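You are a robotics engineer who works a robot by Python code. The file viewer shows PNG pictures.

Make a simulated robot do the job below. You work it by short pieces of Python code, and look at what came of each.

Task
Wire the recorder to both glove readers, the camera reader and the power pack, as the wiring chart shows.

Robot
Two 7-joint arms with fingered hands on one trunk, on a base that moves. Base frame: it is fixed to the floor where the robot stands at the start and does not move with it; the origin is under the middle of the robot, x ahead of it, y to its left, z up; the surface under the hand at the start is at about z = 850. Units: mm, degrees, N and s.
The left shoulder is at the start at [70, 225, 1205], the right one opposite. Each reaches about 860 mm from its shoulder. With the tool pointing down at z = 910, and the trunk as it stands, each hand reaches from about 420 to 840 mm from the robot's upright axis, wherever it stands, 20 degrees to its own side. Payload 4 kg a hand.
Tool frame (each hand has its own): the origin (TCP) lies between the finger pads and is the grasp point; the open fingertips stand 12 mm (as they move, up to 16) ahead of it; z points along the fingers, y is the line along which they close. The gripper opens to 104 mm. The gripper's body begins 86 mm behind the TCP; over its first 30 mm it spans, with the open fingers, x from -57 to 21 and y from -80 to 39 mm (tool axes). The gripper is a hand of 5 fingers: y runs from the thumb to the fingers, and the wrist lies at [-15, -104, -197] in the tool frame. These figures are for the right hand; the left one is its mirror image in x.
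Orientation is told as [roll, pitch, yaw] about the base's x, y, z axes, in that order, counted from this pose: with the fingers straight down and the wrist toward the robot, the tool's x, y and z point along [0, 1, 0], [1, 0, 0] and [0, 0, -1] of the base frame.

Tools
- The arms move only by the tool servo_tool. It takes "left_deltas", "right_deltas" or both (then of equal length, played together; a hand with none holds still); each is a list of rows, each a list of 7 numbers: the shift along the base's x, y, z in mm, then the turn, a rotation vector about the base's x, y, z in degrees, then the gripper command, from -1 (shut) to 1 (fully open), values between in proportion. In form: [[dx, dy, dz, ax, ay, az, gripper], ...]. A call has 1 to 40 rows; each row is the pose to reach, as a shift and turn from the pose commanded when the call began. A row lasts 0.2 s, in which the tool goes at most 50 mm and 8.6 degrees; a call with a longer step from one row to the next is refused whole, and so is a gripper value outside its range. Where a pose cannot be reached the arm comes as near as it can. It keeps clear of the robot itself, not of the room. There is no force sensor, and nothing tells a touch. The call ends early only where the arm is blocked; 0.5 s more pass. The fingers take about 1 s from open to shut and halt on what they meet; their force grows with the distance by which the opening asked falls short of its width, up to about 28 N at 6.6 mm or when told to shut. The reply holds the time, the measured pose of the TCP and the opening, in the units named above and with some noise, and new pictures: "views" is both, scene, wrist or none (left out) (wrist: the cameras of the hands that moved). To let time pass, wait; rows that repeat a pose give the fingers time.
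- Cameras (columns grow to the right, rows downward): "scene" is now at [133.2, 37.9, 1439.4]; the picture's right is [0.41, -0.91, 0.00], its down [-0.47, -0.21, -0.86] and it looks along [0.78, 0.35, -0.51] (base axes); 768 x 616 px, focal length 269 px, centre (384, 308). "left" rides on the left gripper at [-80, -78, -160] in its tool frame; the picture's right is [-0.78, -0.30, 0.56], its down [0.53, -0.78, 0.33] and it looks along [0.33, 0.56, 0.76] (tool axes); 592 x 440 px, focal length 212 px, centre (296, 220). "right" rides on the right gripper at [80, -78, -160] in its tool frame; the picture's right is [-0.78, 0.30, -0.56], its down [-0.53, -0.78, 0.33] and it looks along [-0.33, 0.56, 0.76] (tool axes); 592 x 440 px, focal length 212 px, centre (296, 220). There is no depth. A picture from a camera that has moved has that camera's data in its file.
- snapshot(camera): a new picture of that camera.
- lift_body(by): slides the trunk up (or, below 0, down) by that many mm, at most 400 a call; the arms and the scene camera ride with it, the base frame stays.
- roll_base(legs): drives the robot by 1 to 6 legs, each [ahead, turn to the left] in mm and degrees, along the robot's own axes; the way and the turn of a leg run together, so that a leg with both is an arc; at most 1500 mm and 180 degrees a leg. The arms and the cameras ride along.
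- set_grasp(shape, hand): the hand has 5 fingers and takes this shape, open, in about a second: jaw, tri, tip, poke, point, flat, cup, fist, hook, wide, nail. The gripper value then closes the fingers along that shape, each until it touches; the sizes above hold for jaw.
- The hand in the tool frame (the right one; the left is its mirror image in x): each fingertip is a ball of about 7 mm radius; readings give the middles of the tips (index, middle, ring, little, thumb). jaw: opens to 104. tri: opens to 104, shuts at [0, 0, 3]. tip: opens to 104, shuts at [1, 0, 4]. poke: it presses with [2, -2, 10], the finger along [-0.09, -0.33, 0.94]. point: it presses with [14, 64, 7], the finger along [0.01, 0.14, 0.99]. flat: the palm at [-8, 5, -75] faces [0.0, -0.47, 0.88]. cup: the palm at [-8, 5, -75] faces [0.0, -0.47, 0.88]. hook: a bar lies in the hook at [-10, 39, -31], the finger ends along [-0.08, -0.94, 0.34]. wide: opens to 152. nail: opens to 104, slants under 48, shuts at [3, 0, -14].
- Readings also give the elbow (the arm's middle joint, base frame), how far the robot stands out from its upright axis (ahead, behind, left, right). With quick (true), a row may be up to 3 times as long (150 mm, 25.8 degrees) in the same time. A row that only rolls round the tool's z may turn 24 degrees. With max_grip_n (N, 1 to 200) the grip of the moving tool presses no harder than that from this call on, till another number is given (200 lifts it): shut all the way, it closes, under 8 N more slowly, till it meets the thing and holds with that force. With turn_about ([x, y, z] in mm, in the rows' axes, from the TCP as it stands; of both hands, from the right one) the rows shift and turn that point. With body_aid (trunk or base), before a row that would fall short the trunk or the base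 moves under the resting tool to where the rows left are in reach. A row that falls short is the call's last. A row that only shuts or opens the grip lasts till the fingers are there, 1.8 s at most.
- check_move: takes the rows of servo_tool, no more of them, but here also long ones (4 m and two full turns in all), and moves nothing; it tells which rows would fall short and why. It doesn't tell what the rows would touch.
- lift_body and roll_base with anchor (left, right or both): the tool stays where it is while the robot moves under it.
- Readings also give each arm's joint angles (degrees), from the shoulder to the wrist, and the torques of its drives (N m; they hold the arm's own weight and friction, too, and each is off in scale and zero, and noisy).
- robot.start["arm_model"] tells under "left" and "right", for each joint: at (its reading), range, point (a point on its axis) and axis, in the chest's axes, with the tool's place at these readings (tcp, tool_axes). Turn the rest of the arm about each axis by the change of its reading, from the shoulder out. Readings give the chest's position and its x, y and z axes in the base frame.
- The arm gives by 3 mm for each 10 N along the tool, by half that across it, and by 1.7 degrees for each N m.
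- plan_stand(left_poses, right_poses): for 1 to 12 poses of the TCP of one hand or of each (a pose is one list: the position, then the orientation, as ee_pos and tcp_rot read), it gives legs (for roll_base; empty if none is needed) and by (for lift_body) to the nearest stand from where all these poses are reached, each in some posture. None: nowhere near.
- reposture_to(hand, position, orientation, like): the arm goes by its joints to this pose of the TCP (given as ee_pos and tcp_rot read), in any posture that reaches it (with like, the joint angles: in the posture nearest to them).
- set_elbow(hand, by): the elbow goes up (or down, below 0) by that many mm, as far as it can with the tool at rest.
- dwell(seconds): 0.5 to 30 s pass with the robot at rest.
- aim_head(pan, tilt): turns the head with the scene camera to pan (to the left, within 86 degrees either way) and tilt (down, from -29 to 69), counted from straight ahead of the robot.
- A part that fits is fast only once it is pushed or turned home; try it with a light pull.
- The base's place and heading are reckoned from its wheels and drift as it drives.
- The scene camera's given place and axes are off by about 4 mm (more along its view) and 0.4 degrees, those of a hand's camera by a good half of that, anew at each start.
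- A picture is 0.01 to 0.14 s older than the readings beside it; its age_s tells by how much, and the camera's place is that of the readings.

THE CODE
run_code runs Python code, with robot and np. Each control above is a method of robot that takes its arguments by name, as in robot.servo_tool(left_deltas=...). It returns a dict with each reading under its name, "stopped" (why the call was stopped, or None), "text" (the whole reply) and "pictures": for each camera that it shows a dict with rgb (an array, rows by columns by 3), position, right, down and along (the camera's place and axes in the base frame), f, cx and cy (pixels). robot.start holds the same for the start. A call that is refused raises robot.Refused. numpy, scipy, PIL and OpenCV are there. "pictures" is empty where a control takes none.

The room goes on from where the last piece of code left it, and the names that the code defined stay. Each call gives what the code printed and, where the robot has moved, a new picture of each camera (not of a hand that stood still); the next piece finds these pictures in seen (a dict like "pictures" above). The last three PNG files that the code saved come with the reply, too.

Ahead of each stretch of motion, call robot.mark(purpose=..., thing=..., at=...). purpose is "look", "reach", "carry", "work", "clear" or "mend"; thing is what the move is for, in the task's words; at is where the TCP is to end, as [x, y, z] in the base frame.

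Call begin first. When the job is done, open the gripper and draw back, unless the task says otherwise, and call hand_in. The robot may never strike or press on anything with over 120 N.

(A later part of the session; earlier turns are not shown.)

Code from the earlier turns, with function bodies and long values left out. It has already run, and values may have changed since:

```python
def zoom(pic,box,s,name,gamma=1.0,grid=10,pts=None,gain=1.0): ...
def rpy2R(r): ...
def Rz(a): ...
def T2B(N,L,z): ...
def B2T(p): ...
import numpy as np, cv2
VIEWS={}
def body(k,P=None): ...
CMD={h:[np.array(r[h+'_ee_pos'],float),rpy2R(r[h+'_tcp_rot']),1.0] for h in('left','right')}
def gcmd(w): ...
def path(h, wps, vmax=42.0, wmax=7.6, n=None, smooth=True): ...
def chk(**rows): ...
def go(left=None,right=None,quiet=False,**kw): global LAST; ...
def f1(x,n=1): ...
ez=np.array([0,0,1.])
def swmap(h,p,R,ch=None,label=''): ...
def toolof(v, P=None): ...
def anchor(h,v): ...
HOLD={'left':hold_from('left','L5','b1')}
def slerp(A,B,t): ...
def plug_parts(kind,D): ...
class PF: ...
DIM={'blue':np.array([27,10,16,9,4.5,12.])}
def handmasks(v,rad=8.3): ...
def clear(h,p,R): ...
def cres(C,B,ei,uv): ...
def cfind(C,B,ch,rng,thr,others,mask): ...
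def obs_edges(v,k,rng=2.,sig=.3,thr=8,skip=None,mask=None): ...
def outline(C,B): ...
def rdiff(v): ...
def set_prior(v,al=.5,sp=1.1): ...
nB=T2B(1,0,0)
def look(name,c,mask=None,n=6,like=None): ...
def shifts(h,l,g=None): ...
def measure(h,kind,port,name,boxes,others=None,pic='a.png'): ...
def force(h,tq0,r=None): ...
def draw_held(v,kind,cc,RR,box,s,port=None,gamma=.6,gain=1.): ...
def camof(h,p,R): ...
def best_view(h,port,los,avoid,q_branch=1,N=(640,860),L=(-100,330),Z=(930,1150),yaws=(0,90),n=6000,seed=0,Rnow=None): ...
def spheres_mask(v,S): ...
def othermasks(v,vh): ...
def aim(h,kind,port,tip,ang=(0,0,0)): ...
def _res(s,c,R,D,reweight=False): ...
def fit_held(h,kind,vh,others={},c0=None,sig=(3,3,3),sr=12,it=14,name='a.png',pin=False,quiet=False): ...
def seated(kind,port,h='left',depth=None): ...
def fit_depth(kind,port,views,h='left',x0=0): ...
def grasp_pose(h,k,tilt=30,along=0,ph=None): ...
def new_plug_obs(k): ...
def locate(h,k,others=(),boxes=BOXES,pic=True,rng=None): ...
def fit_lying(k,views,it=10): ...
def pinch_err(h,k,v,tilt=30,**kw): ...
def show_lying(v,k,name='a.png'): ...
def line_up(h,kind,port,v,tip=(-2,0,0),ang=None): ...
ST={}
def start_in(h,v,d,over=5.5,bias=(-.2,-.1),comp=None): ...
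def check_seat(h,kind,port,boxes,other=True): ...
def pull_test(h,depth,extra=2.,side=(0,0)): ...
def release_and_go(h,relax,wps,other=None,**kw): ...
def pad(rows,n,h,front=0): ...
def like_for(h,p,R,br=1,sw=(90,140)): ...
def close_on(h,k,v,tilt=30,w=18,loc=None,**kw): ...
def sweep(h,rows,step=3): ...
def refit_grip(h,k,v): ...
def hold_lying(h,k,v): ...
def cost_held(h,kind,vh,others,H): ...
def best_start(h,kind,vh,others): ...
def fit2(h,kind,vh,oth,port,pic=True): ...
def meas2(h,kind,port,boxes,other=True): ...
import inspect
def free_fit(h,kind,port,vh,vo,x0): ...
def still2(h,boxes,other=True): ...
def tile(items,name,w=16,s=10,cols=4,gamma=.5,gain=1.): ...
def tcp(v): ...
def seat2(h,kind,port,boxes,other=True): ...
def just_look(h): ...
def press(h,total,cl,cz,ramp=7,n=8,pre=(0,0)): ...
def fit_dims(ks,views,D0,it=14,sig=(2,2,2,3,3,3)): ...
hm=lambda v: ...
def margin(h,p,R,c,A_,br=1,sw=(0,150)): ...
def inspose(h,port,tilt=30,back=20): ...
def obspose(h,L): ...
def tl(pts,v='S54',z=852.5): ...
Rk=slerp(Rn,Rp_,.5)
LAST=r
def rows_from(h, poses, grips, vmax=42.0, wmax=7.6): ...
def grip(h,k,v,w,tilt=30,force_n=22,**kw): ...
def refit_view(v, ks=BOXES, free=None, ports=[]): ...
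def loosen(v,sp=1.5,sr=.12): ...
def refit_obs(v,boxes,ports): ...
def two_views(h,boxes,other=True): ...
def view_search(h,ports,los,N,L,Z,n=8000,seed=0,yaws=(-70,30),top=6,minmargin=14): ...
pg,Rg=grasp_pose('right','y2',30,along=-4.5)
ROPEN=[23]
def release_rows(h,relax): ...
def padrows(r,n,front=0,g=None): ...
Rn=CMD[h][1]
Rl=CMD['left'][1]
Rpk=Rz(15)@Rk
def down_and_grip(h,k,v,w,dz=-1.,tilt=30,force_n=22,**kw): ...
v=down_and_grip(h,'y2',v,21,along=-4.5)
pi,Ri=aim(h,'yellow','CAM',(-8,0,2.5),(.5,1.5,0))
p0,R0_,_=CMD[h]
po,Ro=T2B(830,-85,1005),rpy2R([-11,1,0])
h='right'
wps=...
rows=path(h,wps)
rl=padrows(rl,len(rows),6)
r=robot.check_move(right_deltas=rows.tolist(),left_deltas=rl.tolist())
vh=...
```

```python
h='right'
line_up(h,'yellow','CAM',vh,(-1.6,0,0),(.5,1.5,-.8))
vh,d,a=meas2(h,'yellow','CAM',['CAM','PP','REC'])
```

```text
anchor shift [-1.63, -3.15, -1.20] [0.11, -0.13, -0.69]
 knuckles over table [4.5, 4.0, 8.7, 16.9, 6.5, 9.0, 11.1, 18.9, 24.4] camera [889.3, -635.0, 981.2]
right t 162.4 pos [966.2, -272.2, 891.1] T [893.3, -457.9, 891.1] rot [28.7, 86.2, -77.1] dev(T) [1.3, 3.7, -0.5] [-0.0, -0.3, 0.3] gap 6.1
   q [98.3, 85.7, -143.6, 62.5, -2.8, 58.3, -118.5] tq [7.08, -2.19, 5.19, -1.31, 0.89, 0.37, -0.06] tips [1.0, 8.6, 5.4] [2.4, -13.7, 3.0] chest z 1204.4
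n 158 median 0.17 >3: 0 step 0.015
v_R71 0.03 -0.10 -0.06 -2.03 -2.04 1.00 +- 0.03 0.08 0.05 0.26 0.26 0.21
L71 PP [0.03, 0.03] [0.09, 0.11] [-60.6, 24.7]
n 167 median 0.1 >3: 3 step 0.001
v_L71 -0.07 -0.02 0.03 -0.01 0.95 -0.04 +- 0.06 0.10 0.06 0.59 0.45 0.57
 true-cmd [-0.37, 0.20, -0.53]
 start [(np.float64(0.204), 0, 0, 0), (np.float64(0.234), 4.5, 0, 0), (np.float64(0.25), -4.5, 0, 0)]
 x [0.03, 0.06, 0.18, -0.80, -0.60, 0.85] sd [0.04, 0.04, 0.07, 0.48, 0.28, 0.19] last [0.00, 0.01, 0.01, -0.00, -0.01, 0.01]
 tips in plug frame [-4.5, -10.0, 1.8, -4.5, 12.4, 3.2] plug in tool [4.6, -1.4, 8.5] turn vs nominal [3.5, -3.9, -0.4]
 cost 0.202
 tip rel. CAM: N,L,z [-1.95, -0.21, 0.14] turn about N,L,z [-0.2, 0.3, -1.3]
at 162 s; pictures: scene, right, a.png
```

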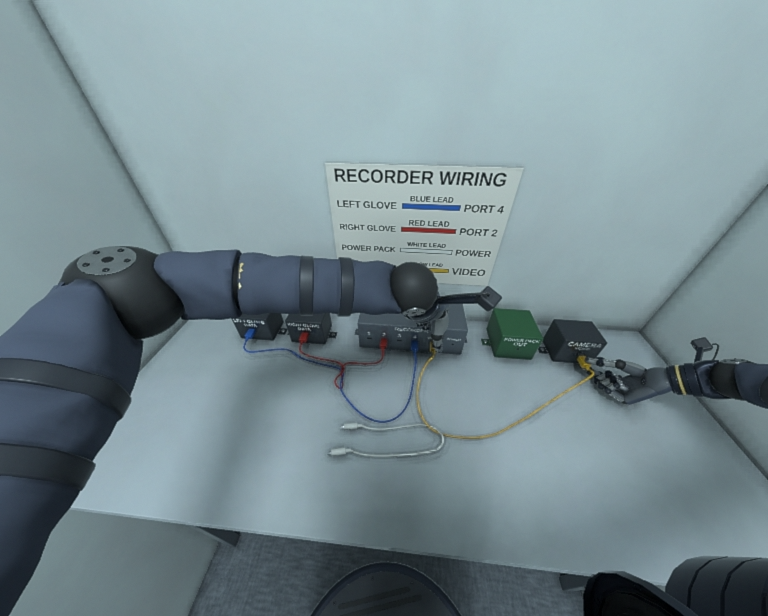

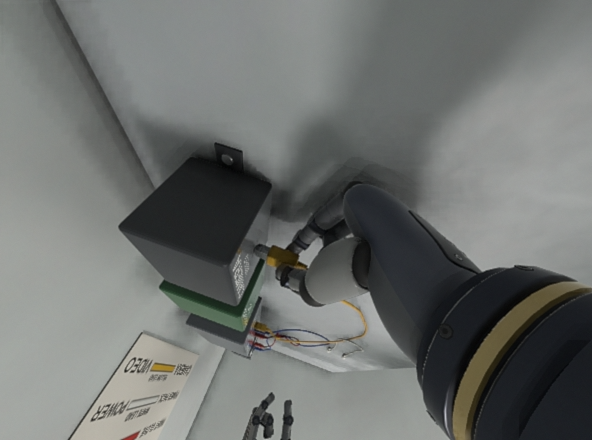

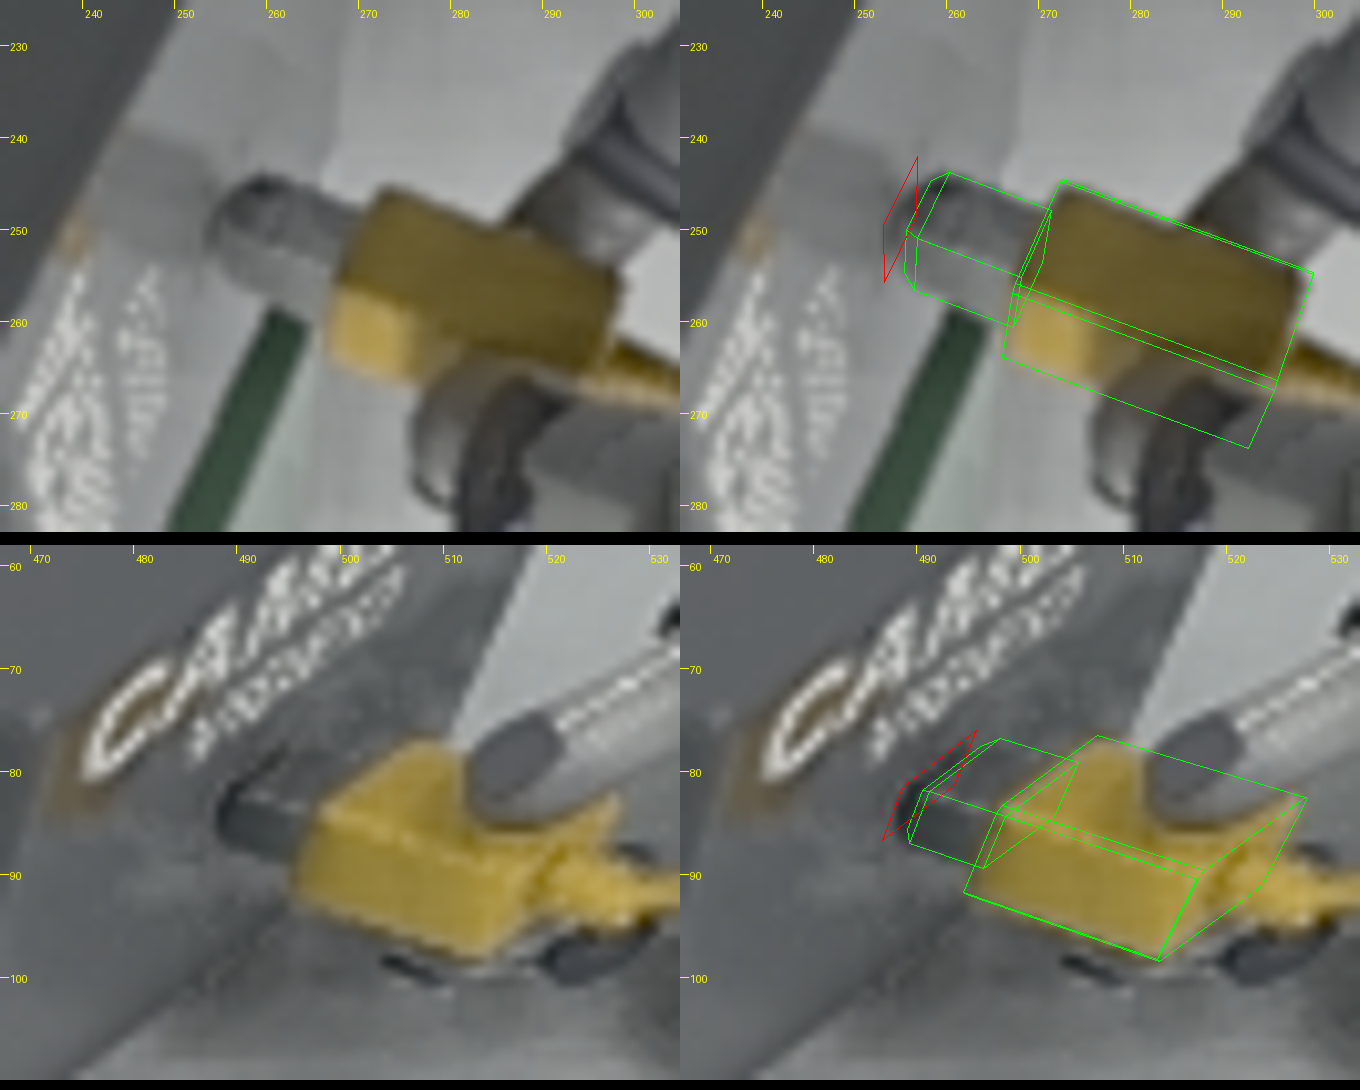

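```python
h='right';anchor(h,vh)
robot.mark(purpose='work',thing='push the yellow plug into the camera reader',at=(toolof(vh)[0]+14.5*nB).tolist())
ST.update(tq0=np.array(LAST[h+'_joint torques']),p0=CMD[h][0]+T2B(1.95,0,0))
go(right=shifts(h,[(1,0,0),(2.2,0,0),(3.4,0,0),(4.6,0,0)]));print('force',f1(force(h,ST['tq0'])[0]))
vh,d,a=meas2(h,'yellow','CAM',['CAM','PP','REC'])
```

```text
anchor shift [-0.37, 0.20, -0.53] [0.11, -0.35, 0.08]
right t 163.6 pos [971.0, -272.4, 891.6] T [898.0, -459.0, 891.6] rot [28.8, 86.2, -77.1] dev(T) [1.7, 2.4, 0.5] [-0.2, 0.1, 0.1] gap 6.1
   q [95.3, 84.9, -140.7, 61.4, -2.4, 58.7, -118.4] tq [8.17, -1.49, 5.78, -1.46, 1.11, 0.17, 0.03] tips [1.0, 8.6, 5.4] [0.8, -14.2, 3.5] chest z 1204.5
force [1.1, -0.6, 0.7]
n 148 median 0.18 >3: 1 step 0.009
v_R72 0.07 -0.03 -0.08 -0.64 -1.89 -0.29 +- 0.03 0.09 0.05 0.26 0.27 0.21
L72 PP [-0.02, 0.10] [0.10, 0.12] [-58.7, 24.1]
n 166 median 0.09 >3: 0 step 0.0
v_L72 -0.04 0.01 0.06 -0.06 0.67 0.45 +- 0.06 0.10 0.06 0.60 0.46 0.58
 true-cmd [-0.22, -0.19, 0.48]
 start [(np.float64(0.206), 0, 0, 0), (np.float64(0.225), -4.5, 0, 0), (np.float64(0.244), 0, 0, -1.2)]
 x [-0.51, -0.07, -0.24, -1.32, 0.46, -0.85] sd [0.05, 0.05, 0.07, 0.51, 0.28, 0.20] last [0.00, -0.00, 0.00, -0.12, 0.02, -0.01]
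 tips in plug frame [-3.9, -10.0, 1.8, -5.4, 12.8, 2.5] plug in tool [4.0, -1.4, 8.5] turn vs nominal [2.2, -3.4, -1.3]
 cost 0.188
 tip rel. CAM: N,L,z [1.92, 0.04, 0.13] turn about N,L,z [-1.6, 1.2, -0.9]
at 164 s; pictures: scene, right, a.png
```

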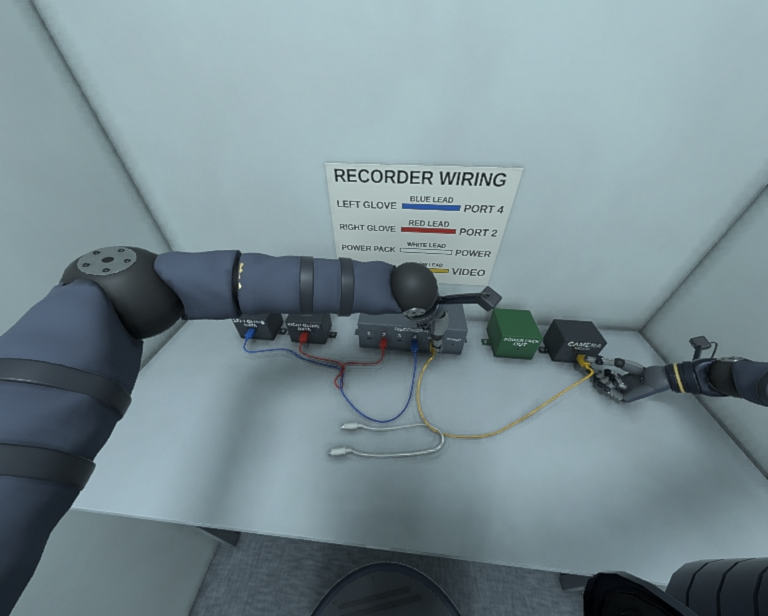

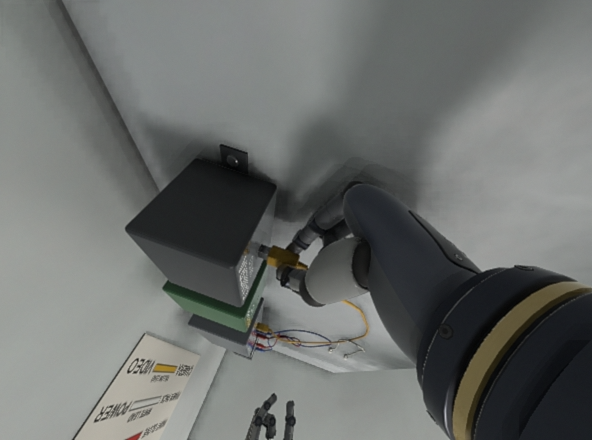

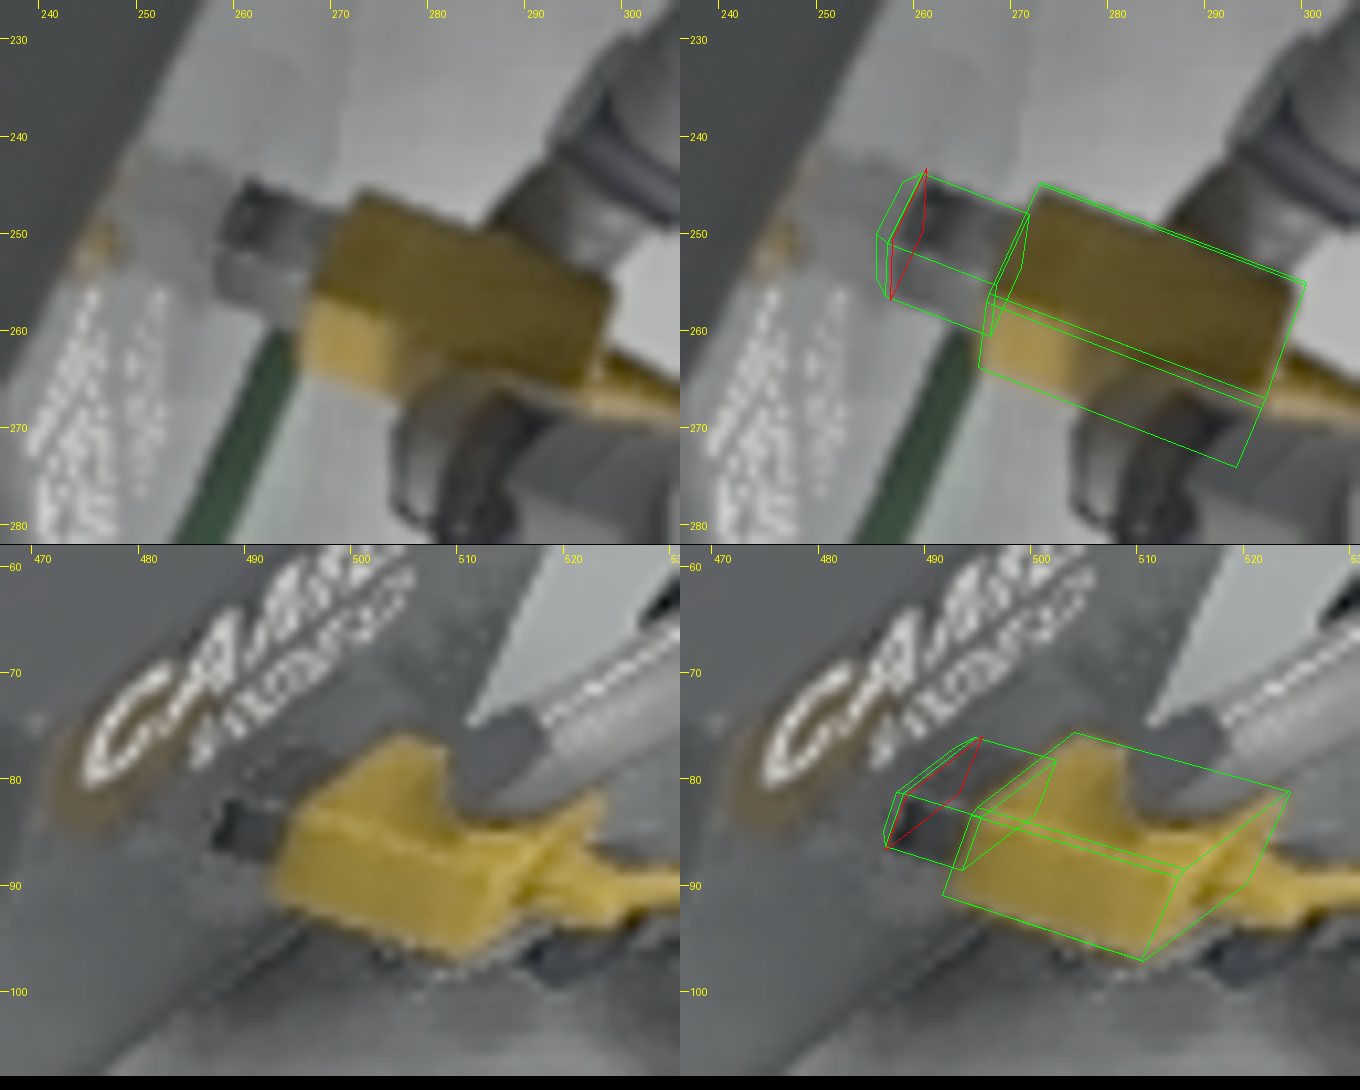

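```python
h='right'
press(h,12,.15,.22,ramp=7,n=6)
vh,vo,d,a=seat2(h,'yellow','CAM',['CAM','PP','REC'])
```

```text
right t 165.3 pos [977.6, -269.3, 891.1] T [905.0, -457.3, 891.1] rot [22.2, 86.2, -83.2] dev(T) [-3.2, 3.1, -1.5] [-0.1, 0.5, 0.6] gap 5.4
   q [84.3, 83.8, -128.2, 59.0, -4.6, 59.9, -116.5] tq [11.35, -0.9, 8.35, -2.41, 2.33, -0.69, 0.12] tips [1.0, 8.6, 5.4] [0.3, -12.6, 1.7] chest z 1203.6
 force [6.7, -1.9, 4.3]
n 146 median 0.18 >3: 0 step 0.0
v_R73 0.02 -0.00 -0.01 0.14 -3.16 1.23 +- 0.03 0.09 0.04 0.24 0.27 0.21
L73 PP [-0.07, 0.14] [0.11, 0.13] [-50.0, 20.8]
n 167 median 0.1 >3: 0 step 0.0
v_L73 0.01 -0.03 -0.07 -0.33 0.21 1.85 +- 0.06 0.10 0.06 0.60 0.47 0.58
 true-cmd [-4.63, -1.08, -0.83]
 TCP [903.60, -461.47, 891.80] pushed [14.7, 1.0, 1.5]
[(np.float64(0.267), np.float64(-5.0), 0), (np.float64(0.301), np.float64(-4.0), 0), (np.float64(0.301), np.float64(-6.0), 0)]
 x [0.16, 0.11, -0.51, 0.79, -1.60, 0.15] sd [0.04, 0.05, 0.07, 0.52, 0.28, 0.20] last [-0.01, -0.00, -0.03, -0.04, 0.02, -0.09]
 tips in plug frame [-2.3, -9.1, 2.1, -4.4, 12.3, 3.4] plug in tool [2.5, -0.6, 7.6] turn vs nominal [4.6, -4.5, 0.5]
 tip rel. CAM: N,L,z [7.65, -0.22, 0.18] turn about N,L,z [0.8, -0.2, -1.6]
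at 165 s; pictures: scene, right, a.png
```

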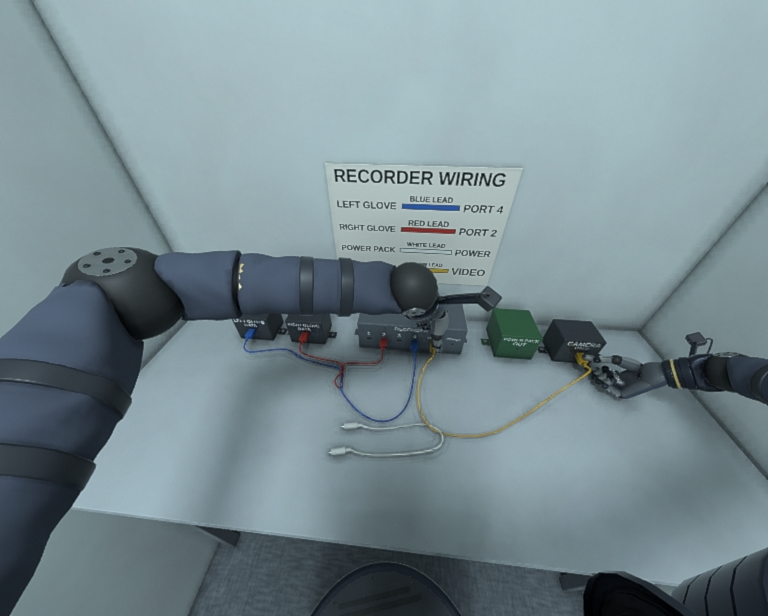

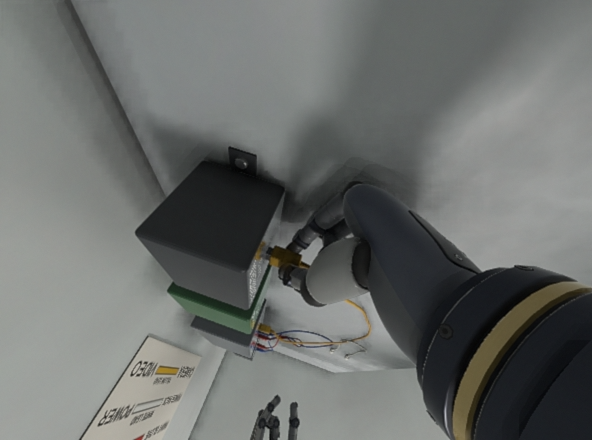

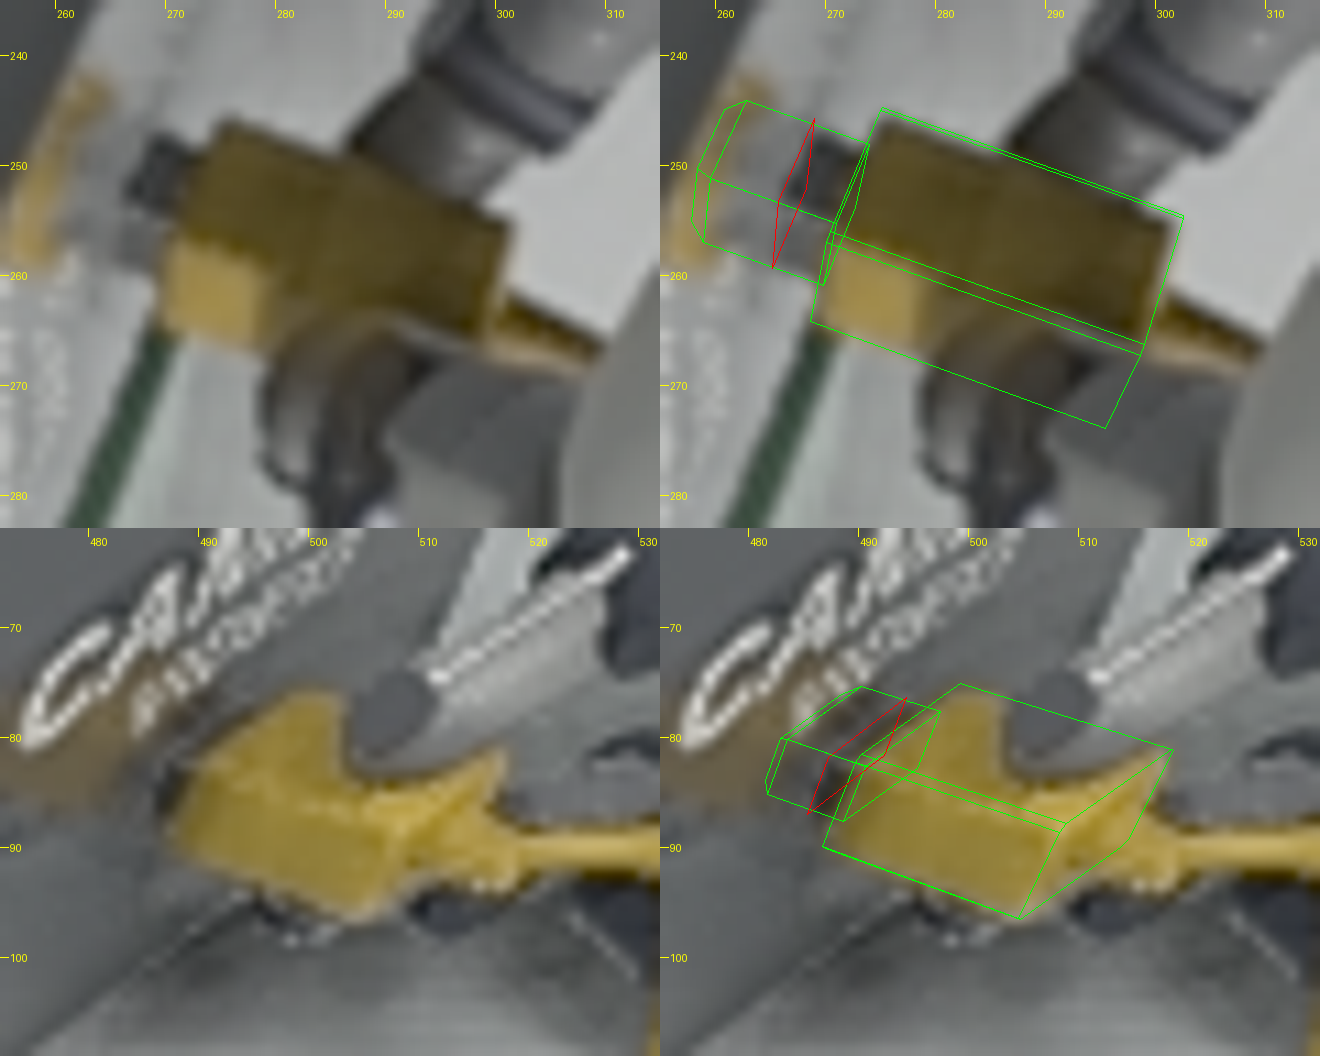

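```python
h='right'
press(h,10,0,.08,ramp=10,n=6)
vh,vo,d,a=seat2(h,'yellow','CAM',['CAM','PP','REC'])
```

```text
right t 167.0 pos [983.8, -270.3, 892.6] T [910.9, -459.5, 892.6] rot [20.6, 86.2, -84.7] dev(T) [-7.3, 0.9, -0.8] [-0.1, 0.6, 0.7] gap 5.2
   q [83.2, 82.1, -128.1, 56.4, -3.4, 61.2, -116.7] tq [13.54, -1.96, 10.52, -4.21, 3.52, -2.12, 0.45] tips [1.4, 10.0, 5.1] [-0.6, -11.8, 1.7] chest z 1203.5
 force [15.3, -3.5, 4.9]
n 140 median 0.22 >3: 0 step 0.002
v_R74 -0.03 0.01 -0.06 -1.60 -1.93 0.29 +- 0.03 0.09 0.04 0.24 0.28 0.21
L74 PP [0.09, 0.05] [0.10, 0.12] [-61.4, 24.4]
n 162 median 0.08 >3: 2 step 0.0
v_L74 -0.05 -0.05 -0.06 0.44 1.37 0.88 +- 0.06 0.10 0.06 0.59 0.47 0.58
 true-cmd [-9.08, -2.25, -1.45]
 TCP [909.15, -462.64, 891.98] pushed [24.7, 1.0, 2.3]
[(np.float64(0.334), np.float64(0.0), 0), (np.float64(0.335), np.float64(-1.0), 0), (np.float64(0.353), np.float64(-2.0), 0)]
 x [-0.75, 0.27, -0.42, 1.03, 3.58, 0.63] sd [0.04, 0.06, 0.09, 0.68, 0.32, 0.24] last [0.00, 0.01, 0.01, -0.26, -0.08, 0.03]
 tips in plug frame [-1.0, -10.4, 3.6, -4.0, 11.5, 3.7] plug in tool [0.7, -0.7, 7.9] turn vs nominal [4.8, 0.4, 1.3]
 tip rel. CAM: N,L,z [11.70, 2.04, 0.56] turn about N,L,z [1.0, -0.6, 3.6]
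at 167 s; pictures: scene, right, a.png
```

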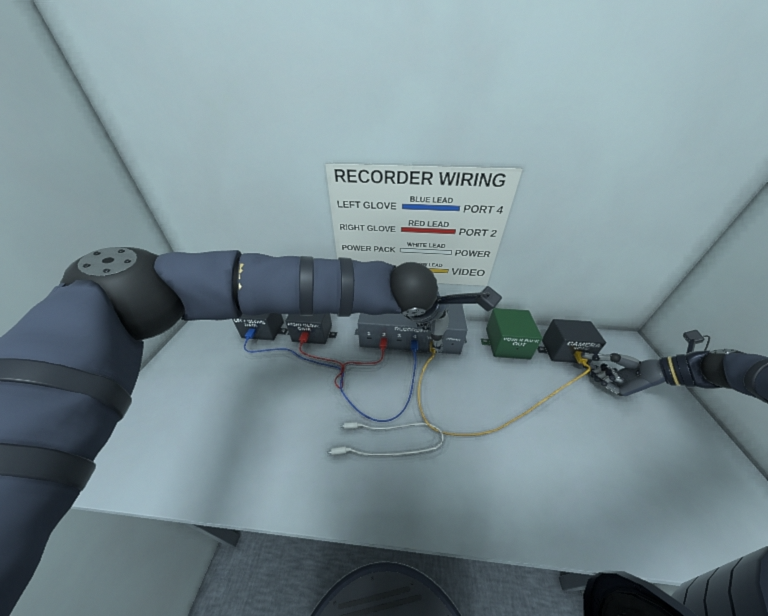

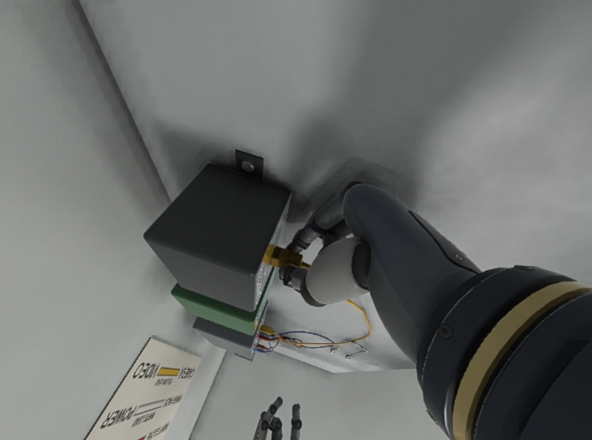

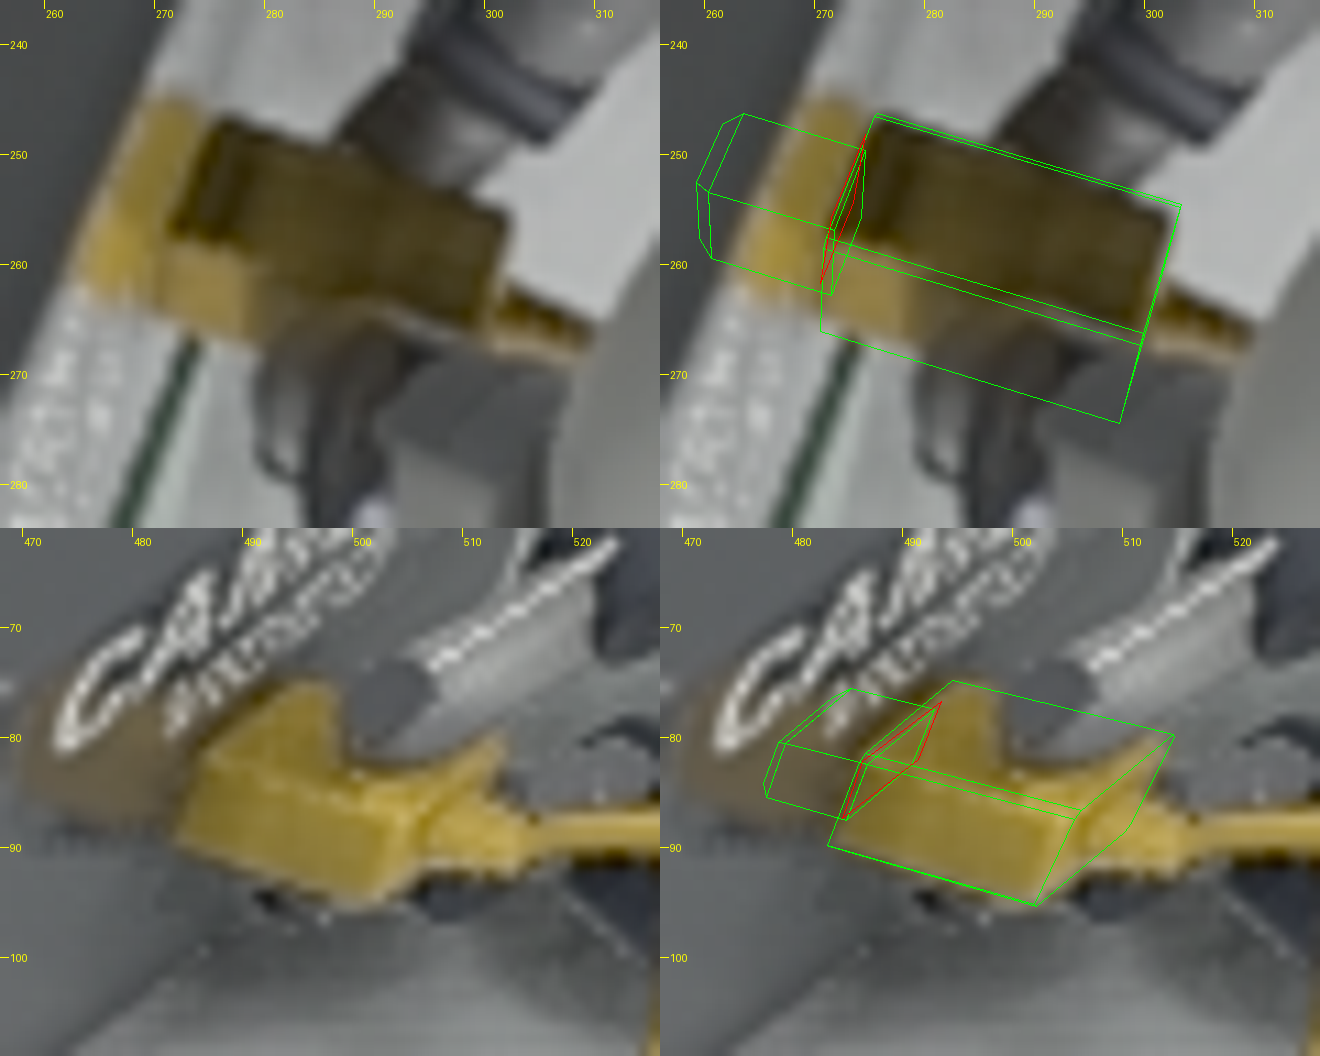

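```python
h='right'
pull_test(h,13.3,extra=0,side=(0,.5))
print('force',f1(force(h,ST['tq0'])[0]))
vh,vo,d,a=seat2(h,'yellow','CAM',['CAM','PP','REC'])
fit_depth('yellow','CAM',{vh:handmasks(vh),vo:othermasks(vo,vh)},h,-.3)
fit_depth('yellow','vid',{'R67':handmasks('R67'),'L67':othermasks('L67','R67')},h,-.3)
look('S75','scene');refit_view('S75',['LG','RG','REC','PP','CAM'])
zoom(VIEWS['S75']['pic'],(300,330,520,480),6,'b.png',.8,grid=20)
```

```text
right t 168.1 pos [980.8, -268.1, 891.3] T [908.4, -456.8, 891.3] rot [26.0, 86.3, -79.7] dev(T) [4.5, 4.7, -0.3] [-0.1, 0.3, 0.3] gap 5.5
   q [83.8, 84.1, -127.4, 59.3, -4.7, 59.4, -116.4] tq [7.51, 2.38, 5.13, 0.1, 0.62, 1.26, -0.18] tips [1.0, 8.4, 5.1] [1.0, -13.1, 2.2] chest z 1203.7
force [-5.8, -0.8, 3.4]
n 146 median 0.17 >3: 0 step 0.011
v_R75 0.09 0.06 0.03 -1.73 -3.35 0.60 +- 0.03 0.09 0.04 0.24 0.28 0.21
L75 PP [0.18, -0.06] [0.11, 0.12] [-54.1, 24.8]
n 161 median 0.09 >3: 0 step 0.0
v_L75 -0.03 -0.03 -0.08 0.62 0.88 0.10 +- 0.06 0.10 0.06 0.60 0.47 0.58
 true-cmd [3.11, 0.21, 0.05]
 TCP [906.99, -461.23, 891.64] pushed [10.3, -0.0, 0.5]
[(np.float64(0.304), np.float64(-1.0), 0), (np.float64(0.305), np.float64(0.0), 0), (np.float64(0.334), np.float64(-2.0), 0)]
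 x [0.16, 0.50, -0.86, 3.59, 1.86, 1.39] sd [0.05, 0.05, 0.08, 0.56, 0.30, 0.21] last [0.00, 0.00, 0.00, 0.02, 0.08, 0.05]
 tips in plug frame [-3.3, -9.2, 2.7, -4.1, 12.5, 2.5] plug in tool [2.9, -1.2, 7.9] turn vs nominal [7.3, -0.8, 1.7]
 tip rel. CAM: N,L,z [11.64, 1.68, 1.16] turn about N,L,z [3.6, -1.4, 1.9]
 CAM: body front from the face 0.09 +-0.09 [0.1, -0.1, 2.9, -0.8, -0.3]
 vid: body front from the face 0.55 +-0.07 [0.1, -0.2, 3.5, -0.0, -1.9]
n 175 median 0.18 >3: 2 step 0.0
v_S75 0.00 0.02 -0.05 -0.32 0.09 0.18 +- 0.04 0.04 0.03 0.41 0.48 0.42
at 168 s; pictures: scene, right, left, a.png, b.png
```

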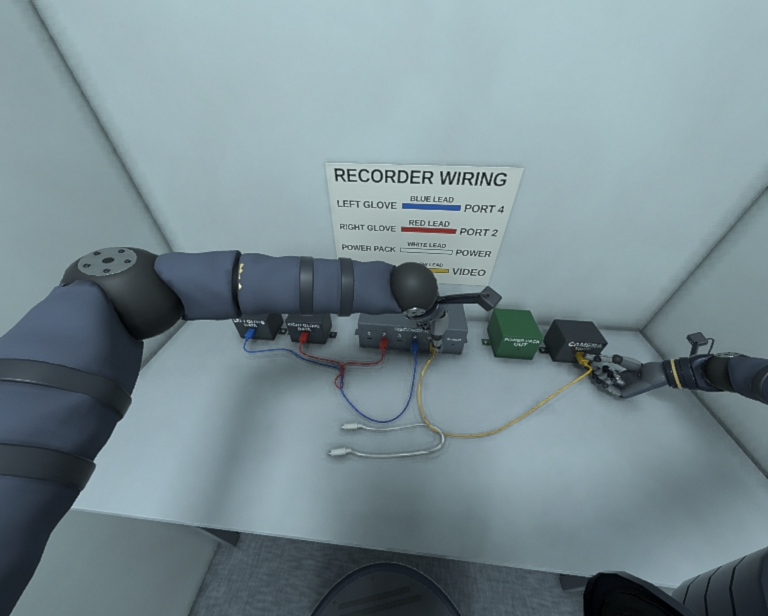

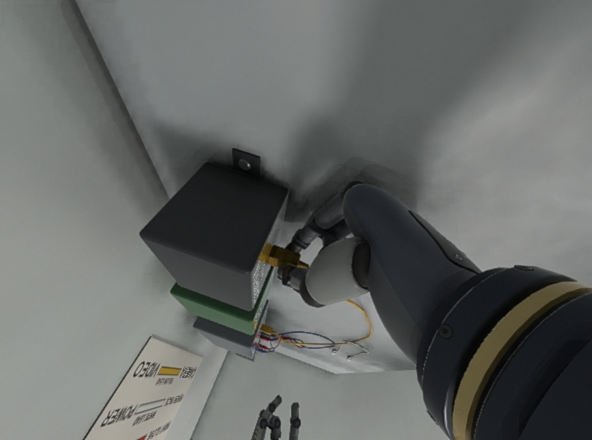

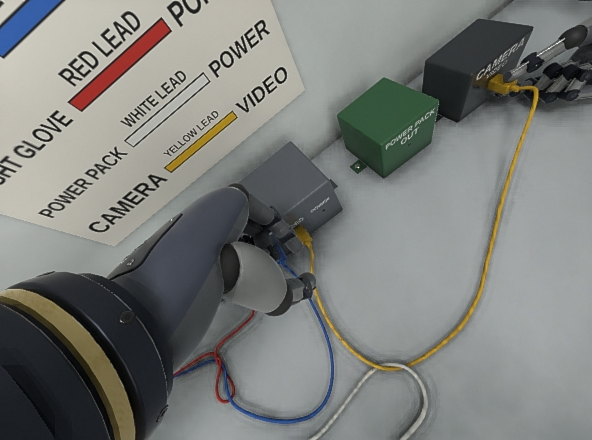

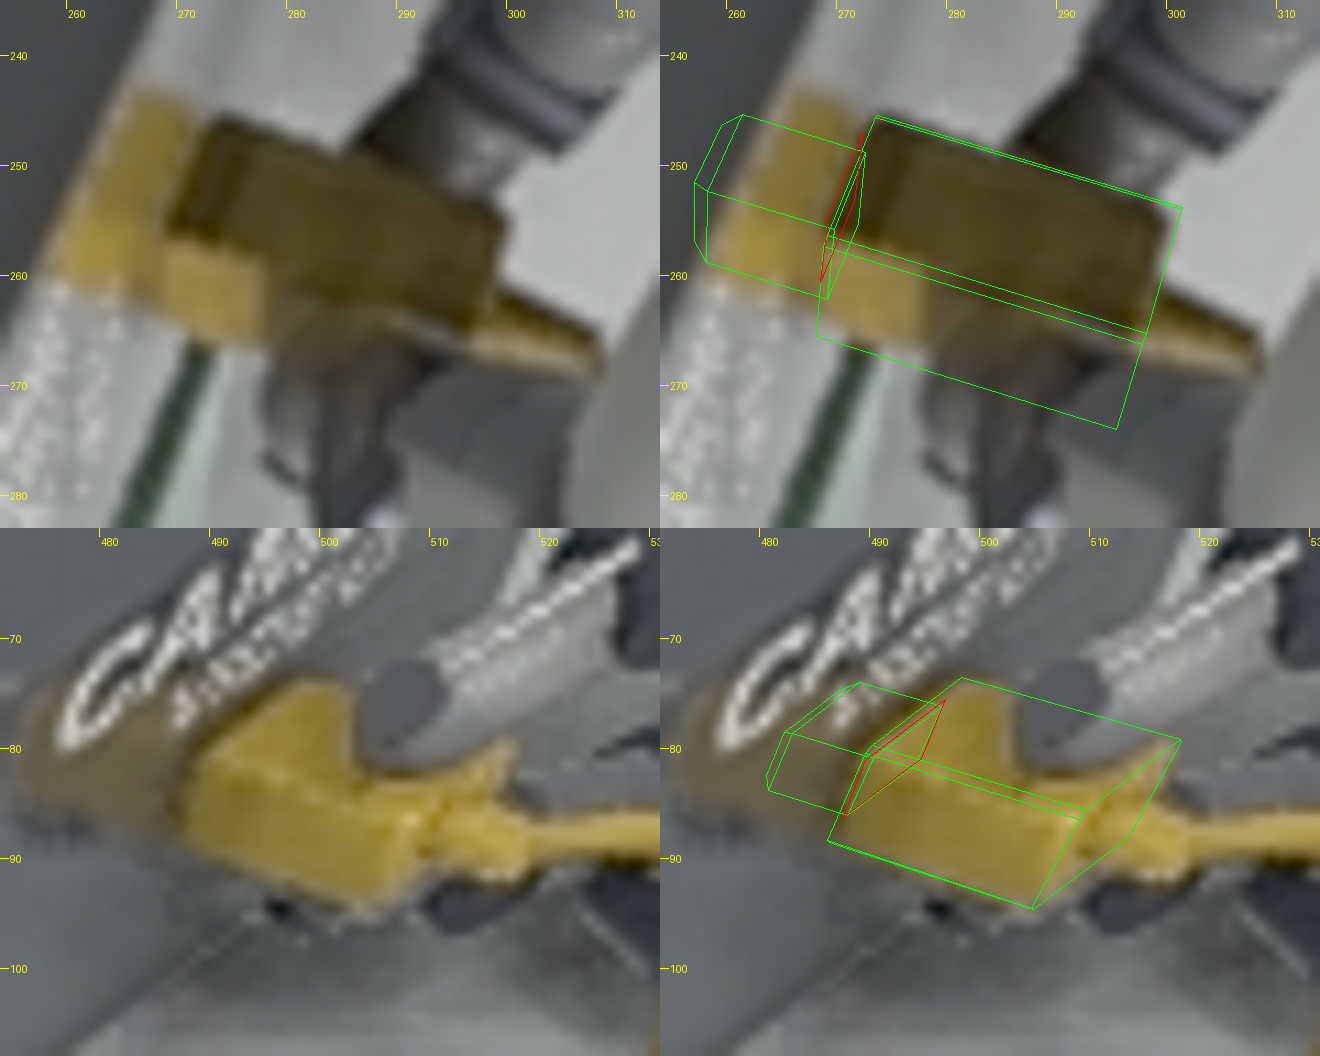

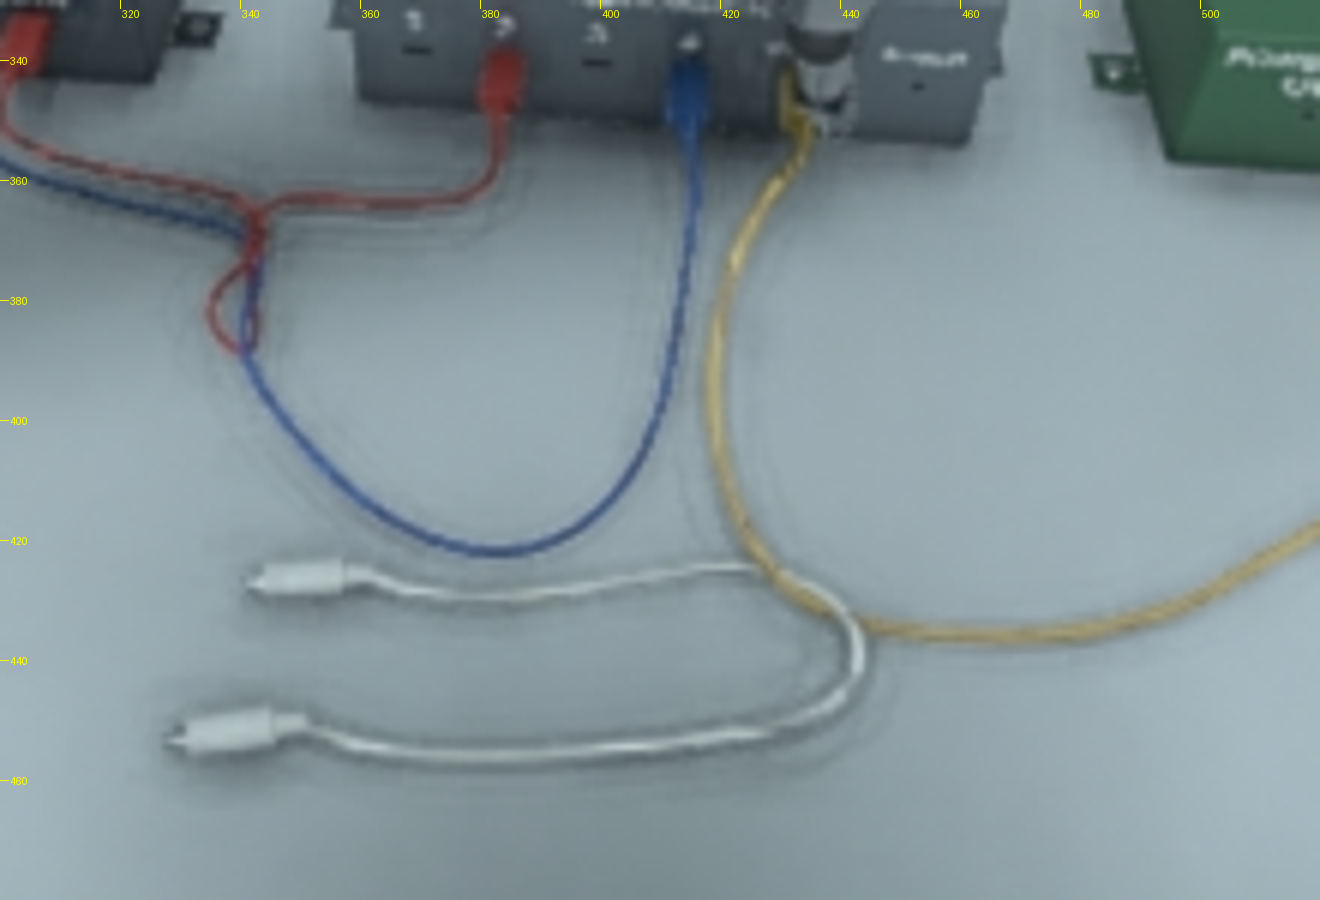

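```python
for part in plug_parts('white',DIM['white']): print(len(part),np.round(np.vstack([P for n,P in part]).min(0),1),np.round(np.vstack([P for n,P in part]).max(0),1))
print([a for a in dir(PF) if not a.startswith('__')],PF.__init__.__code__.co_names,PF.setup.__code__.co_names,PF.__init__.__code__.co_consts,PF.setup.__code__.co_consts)
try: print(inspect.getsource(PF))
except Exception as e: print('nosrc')
import dis
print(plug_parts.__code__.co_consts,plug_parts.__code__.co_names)
tile([(v,(body('w1')[0]+body('w2')[0])/2,28) for v in('L30','L47','L29','S55','S54','L55')],'a.png',w=28,s=8,cols=3,gamma=1.)
```

```text
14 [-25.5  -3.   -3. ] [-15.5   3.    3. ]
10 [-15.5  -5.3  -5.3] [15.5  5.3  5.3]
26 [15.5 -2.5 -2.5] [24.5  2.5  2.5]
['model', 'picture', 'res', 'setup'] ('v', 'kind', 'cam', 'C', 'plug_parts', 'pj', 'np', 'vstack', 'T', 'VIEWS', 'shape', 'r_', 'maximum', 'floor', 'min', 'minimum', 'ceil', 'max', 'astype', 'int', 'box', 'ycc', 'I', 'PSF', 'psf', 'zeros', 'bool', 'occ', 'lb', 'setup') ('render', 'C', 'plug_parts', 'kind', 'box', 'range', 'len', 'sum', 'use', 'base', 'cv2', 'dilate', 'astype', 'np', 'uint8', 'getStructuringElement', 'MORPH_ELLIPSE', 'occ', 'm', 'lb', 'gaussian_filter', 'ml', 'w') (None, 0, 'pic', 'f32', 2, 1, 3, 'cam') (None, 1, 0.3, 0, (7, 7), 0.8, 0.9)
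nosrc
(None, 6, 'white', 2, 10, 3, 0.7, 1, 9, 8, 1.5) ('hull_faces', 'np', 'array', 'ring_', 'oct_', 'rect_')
at 168 s; pictures: a.png
```

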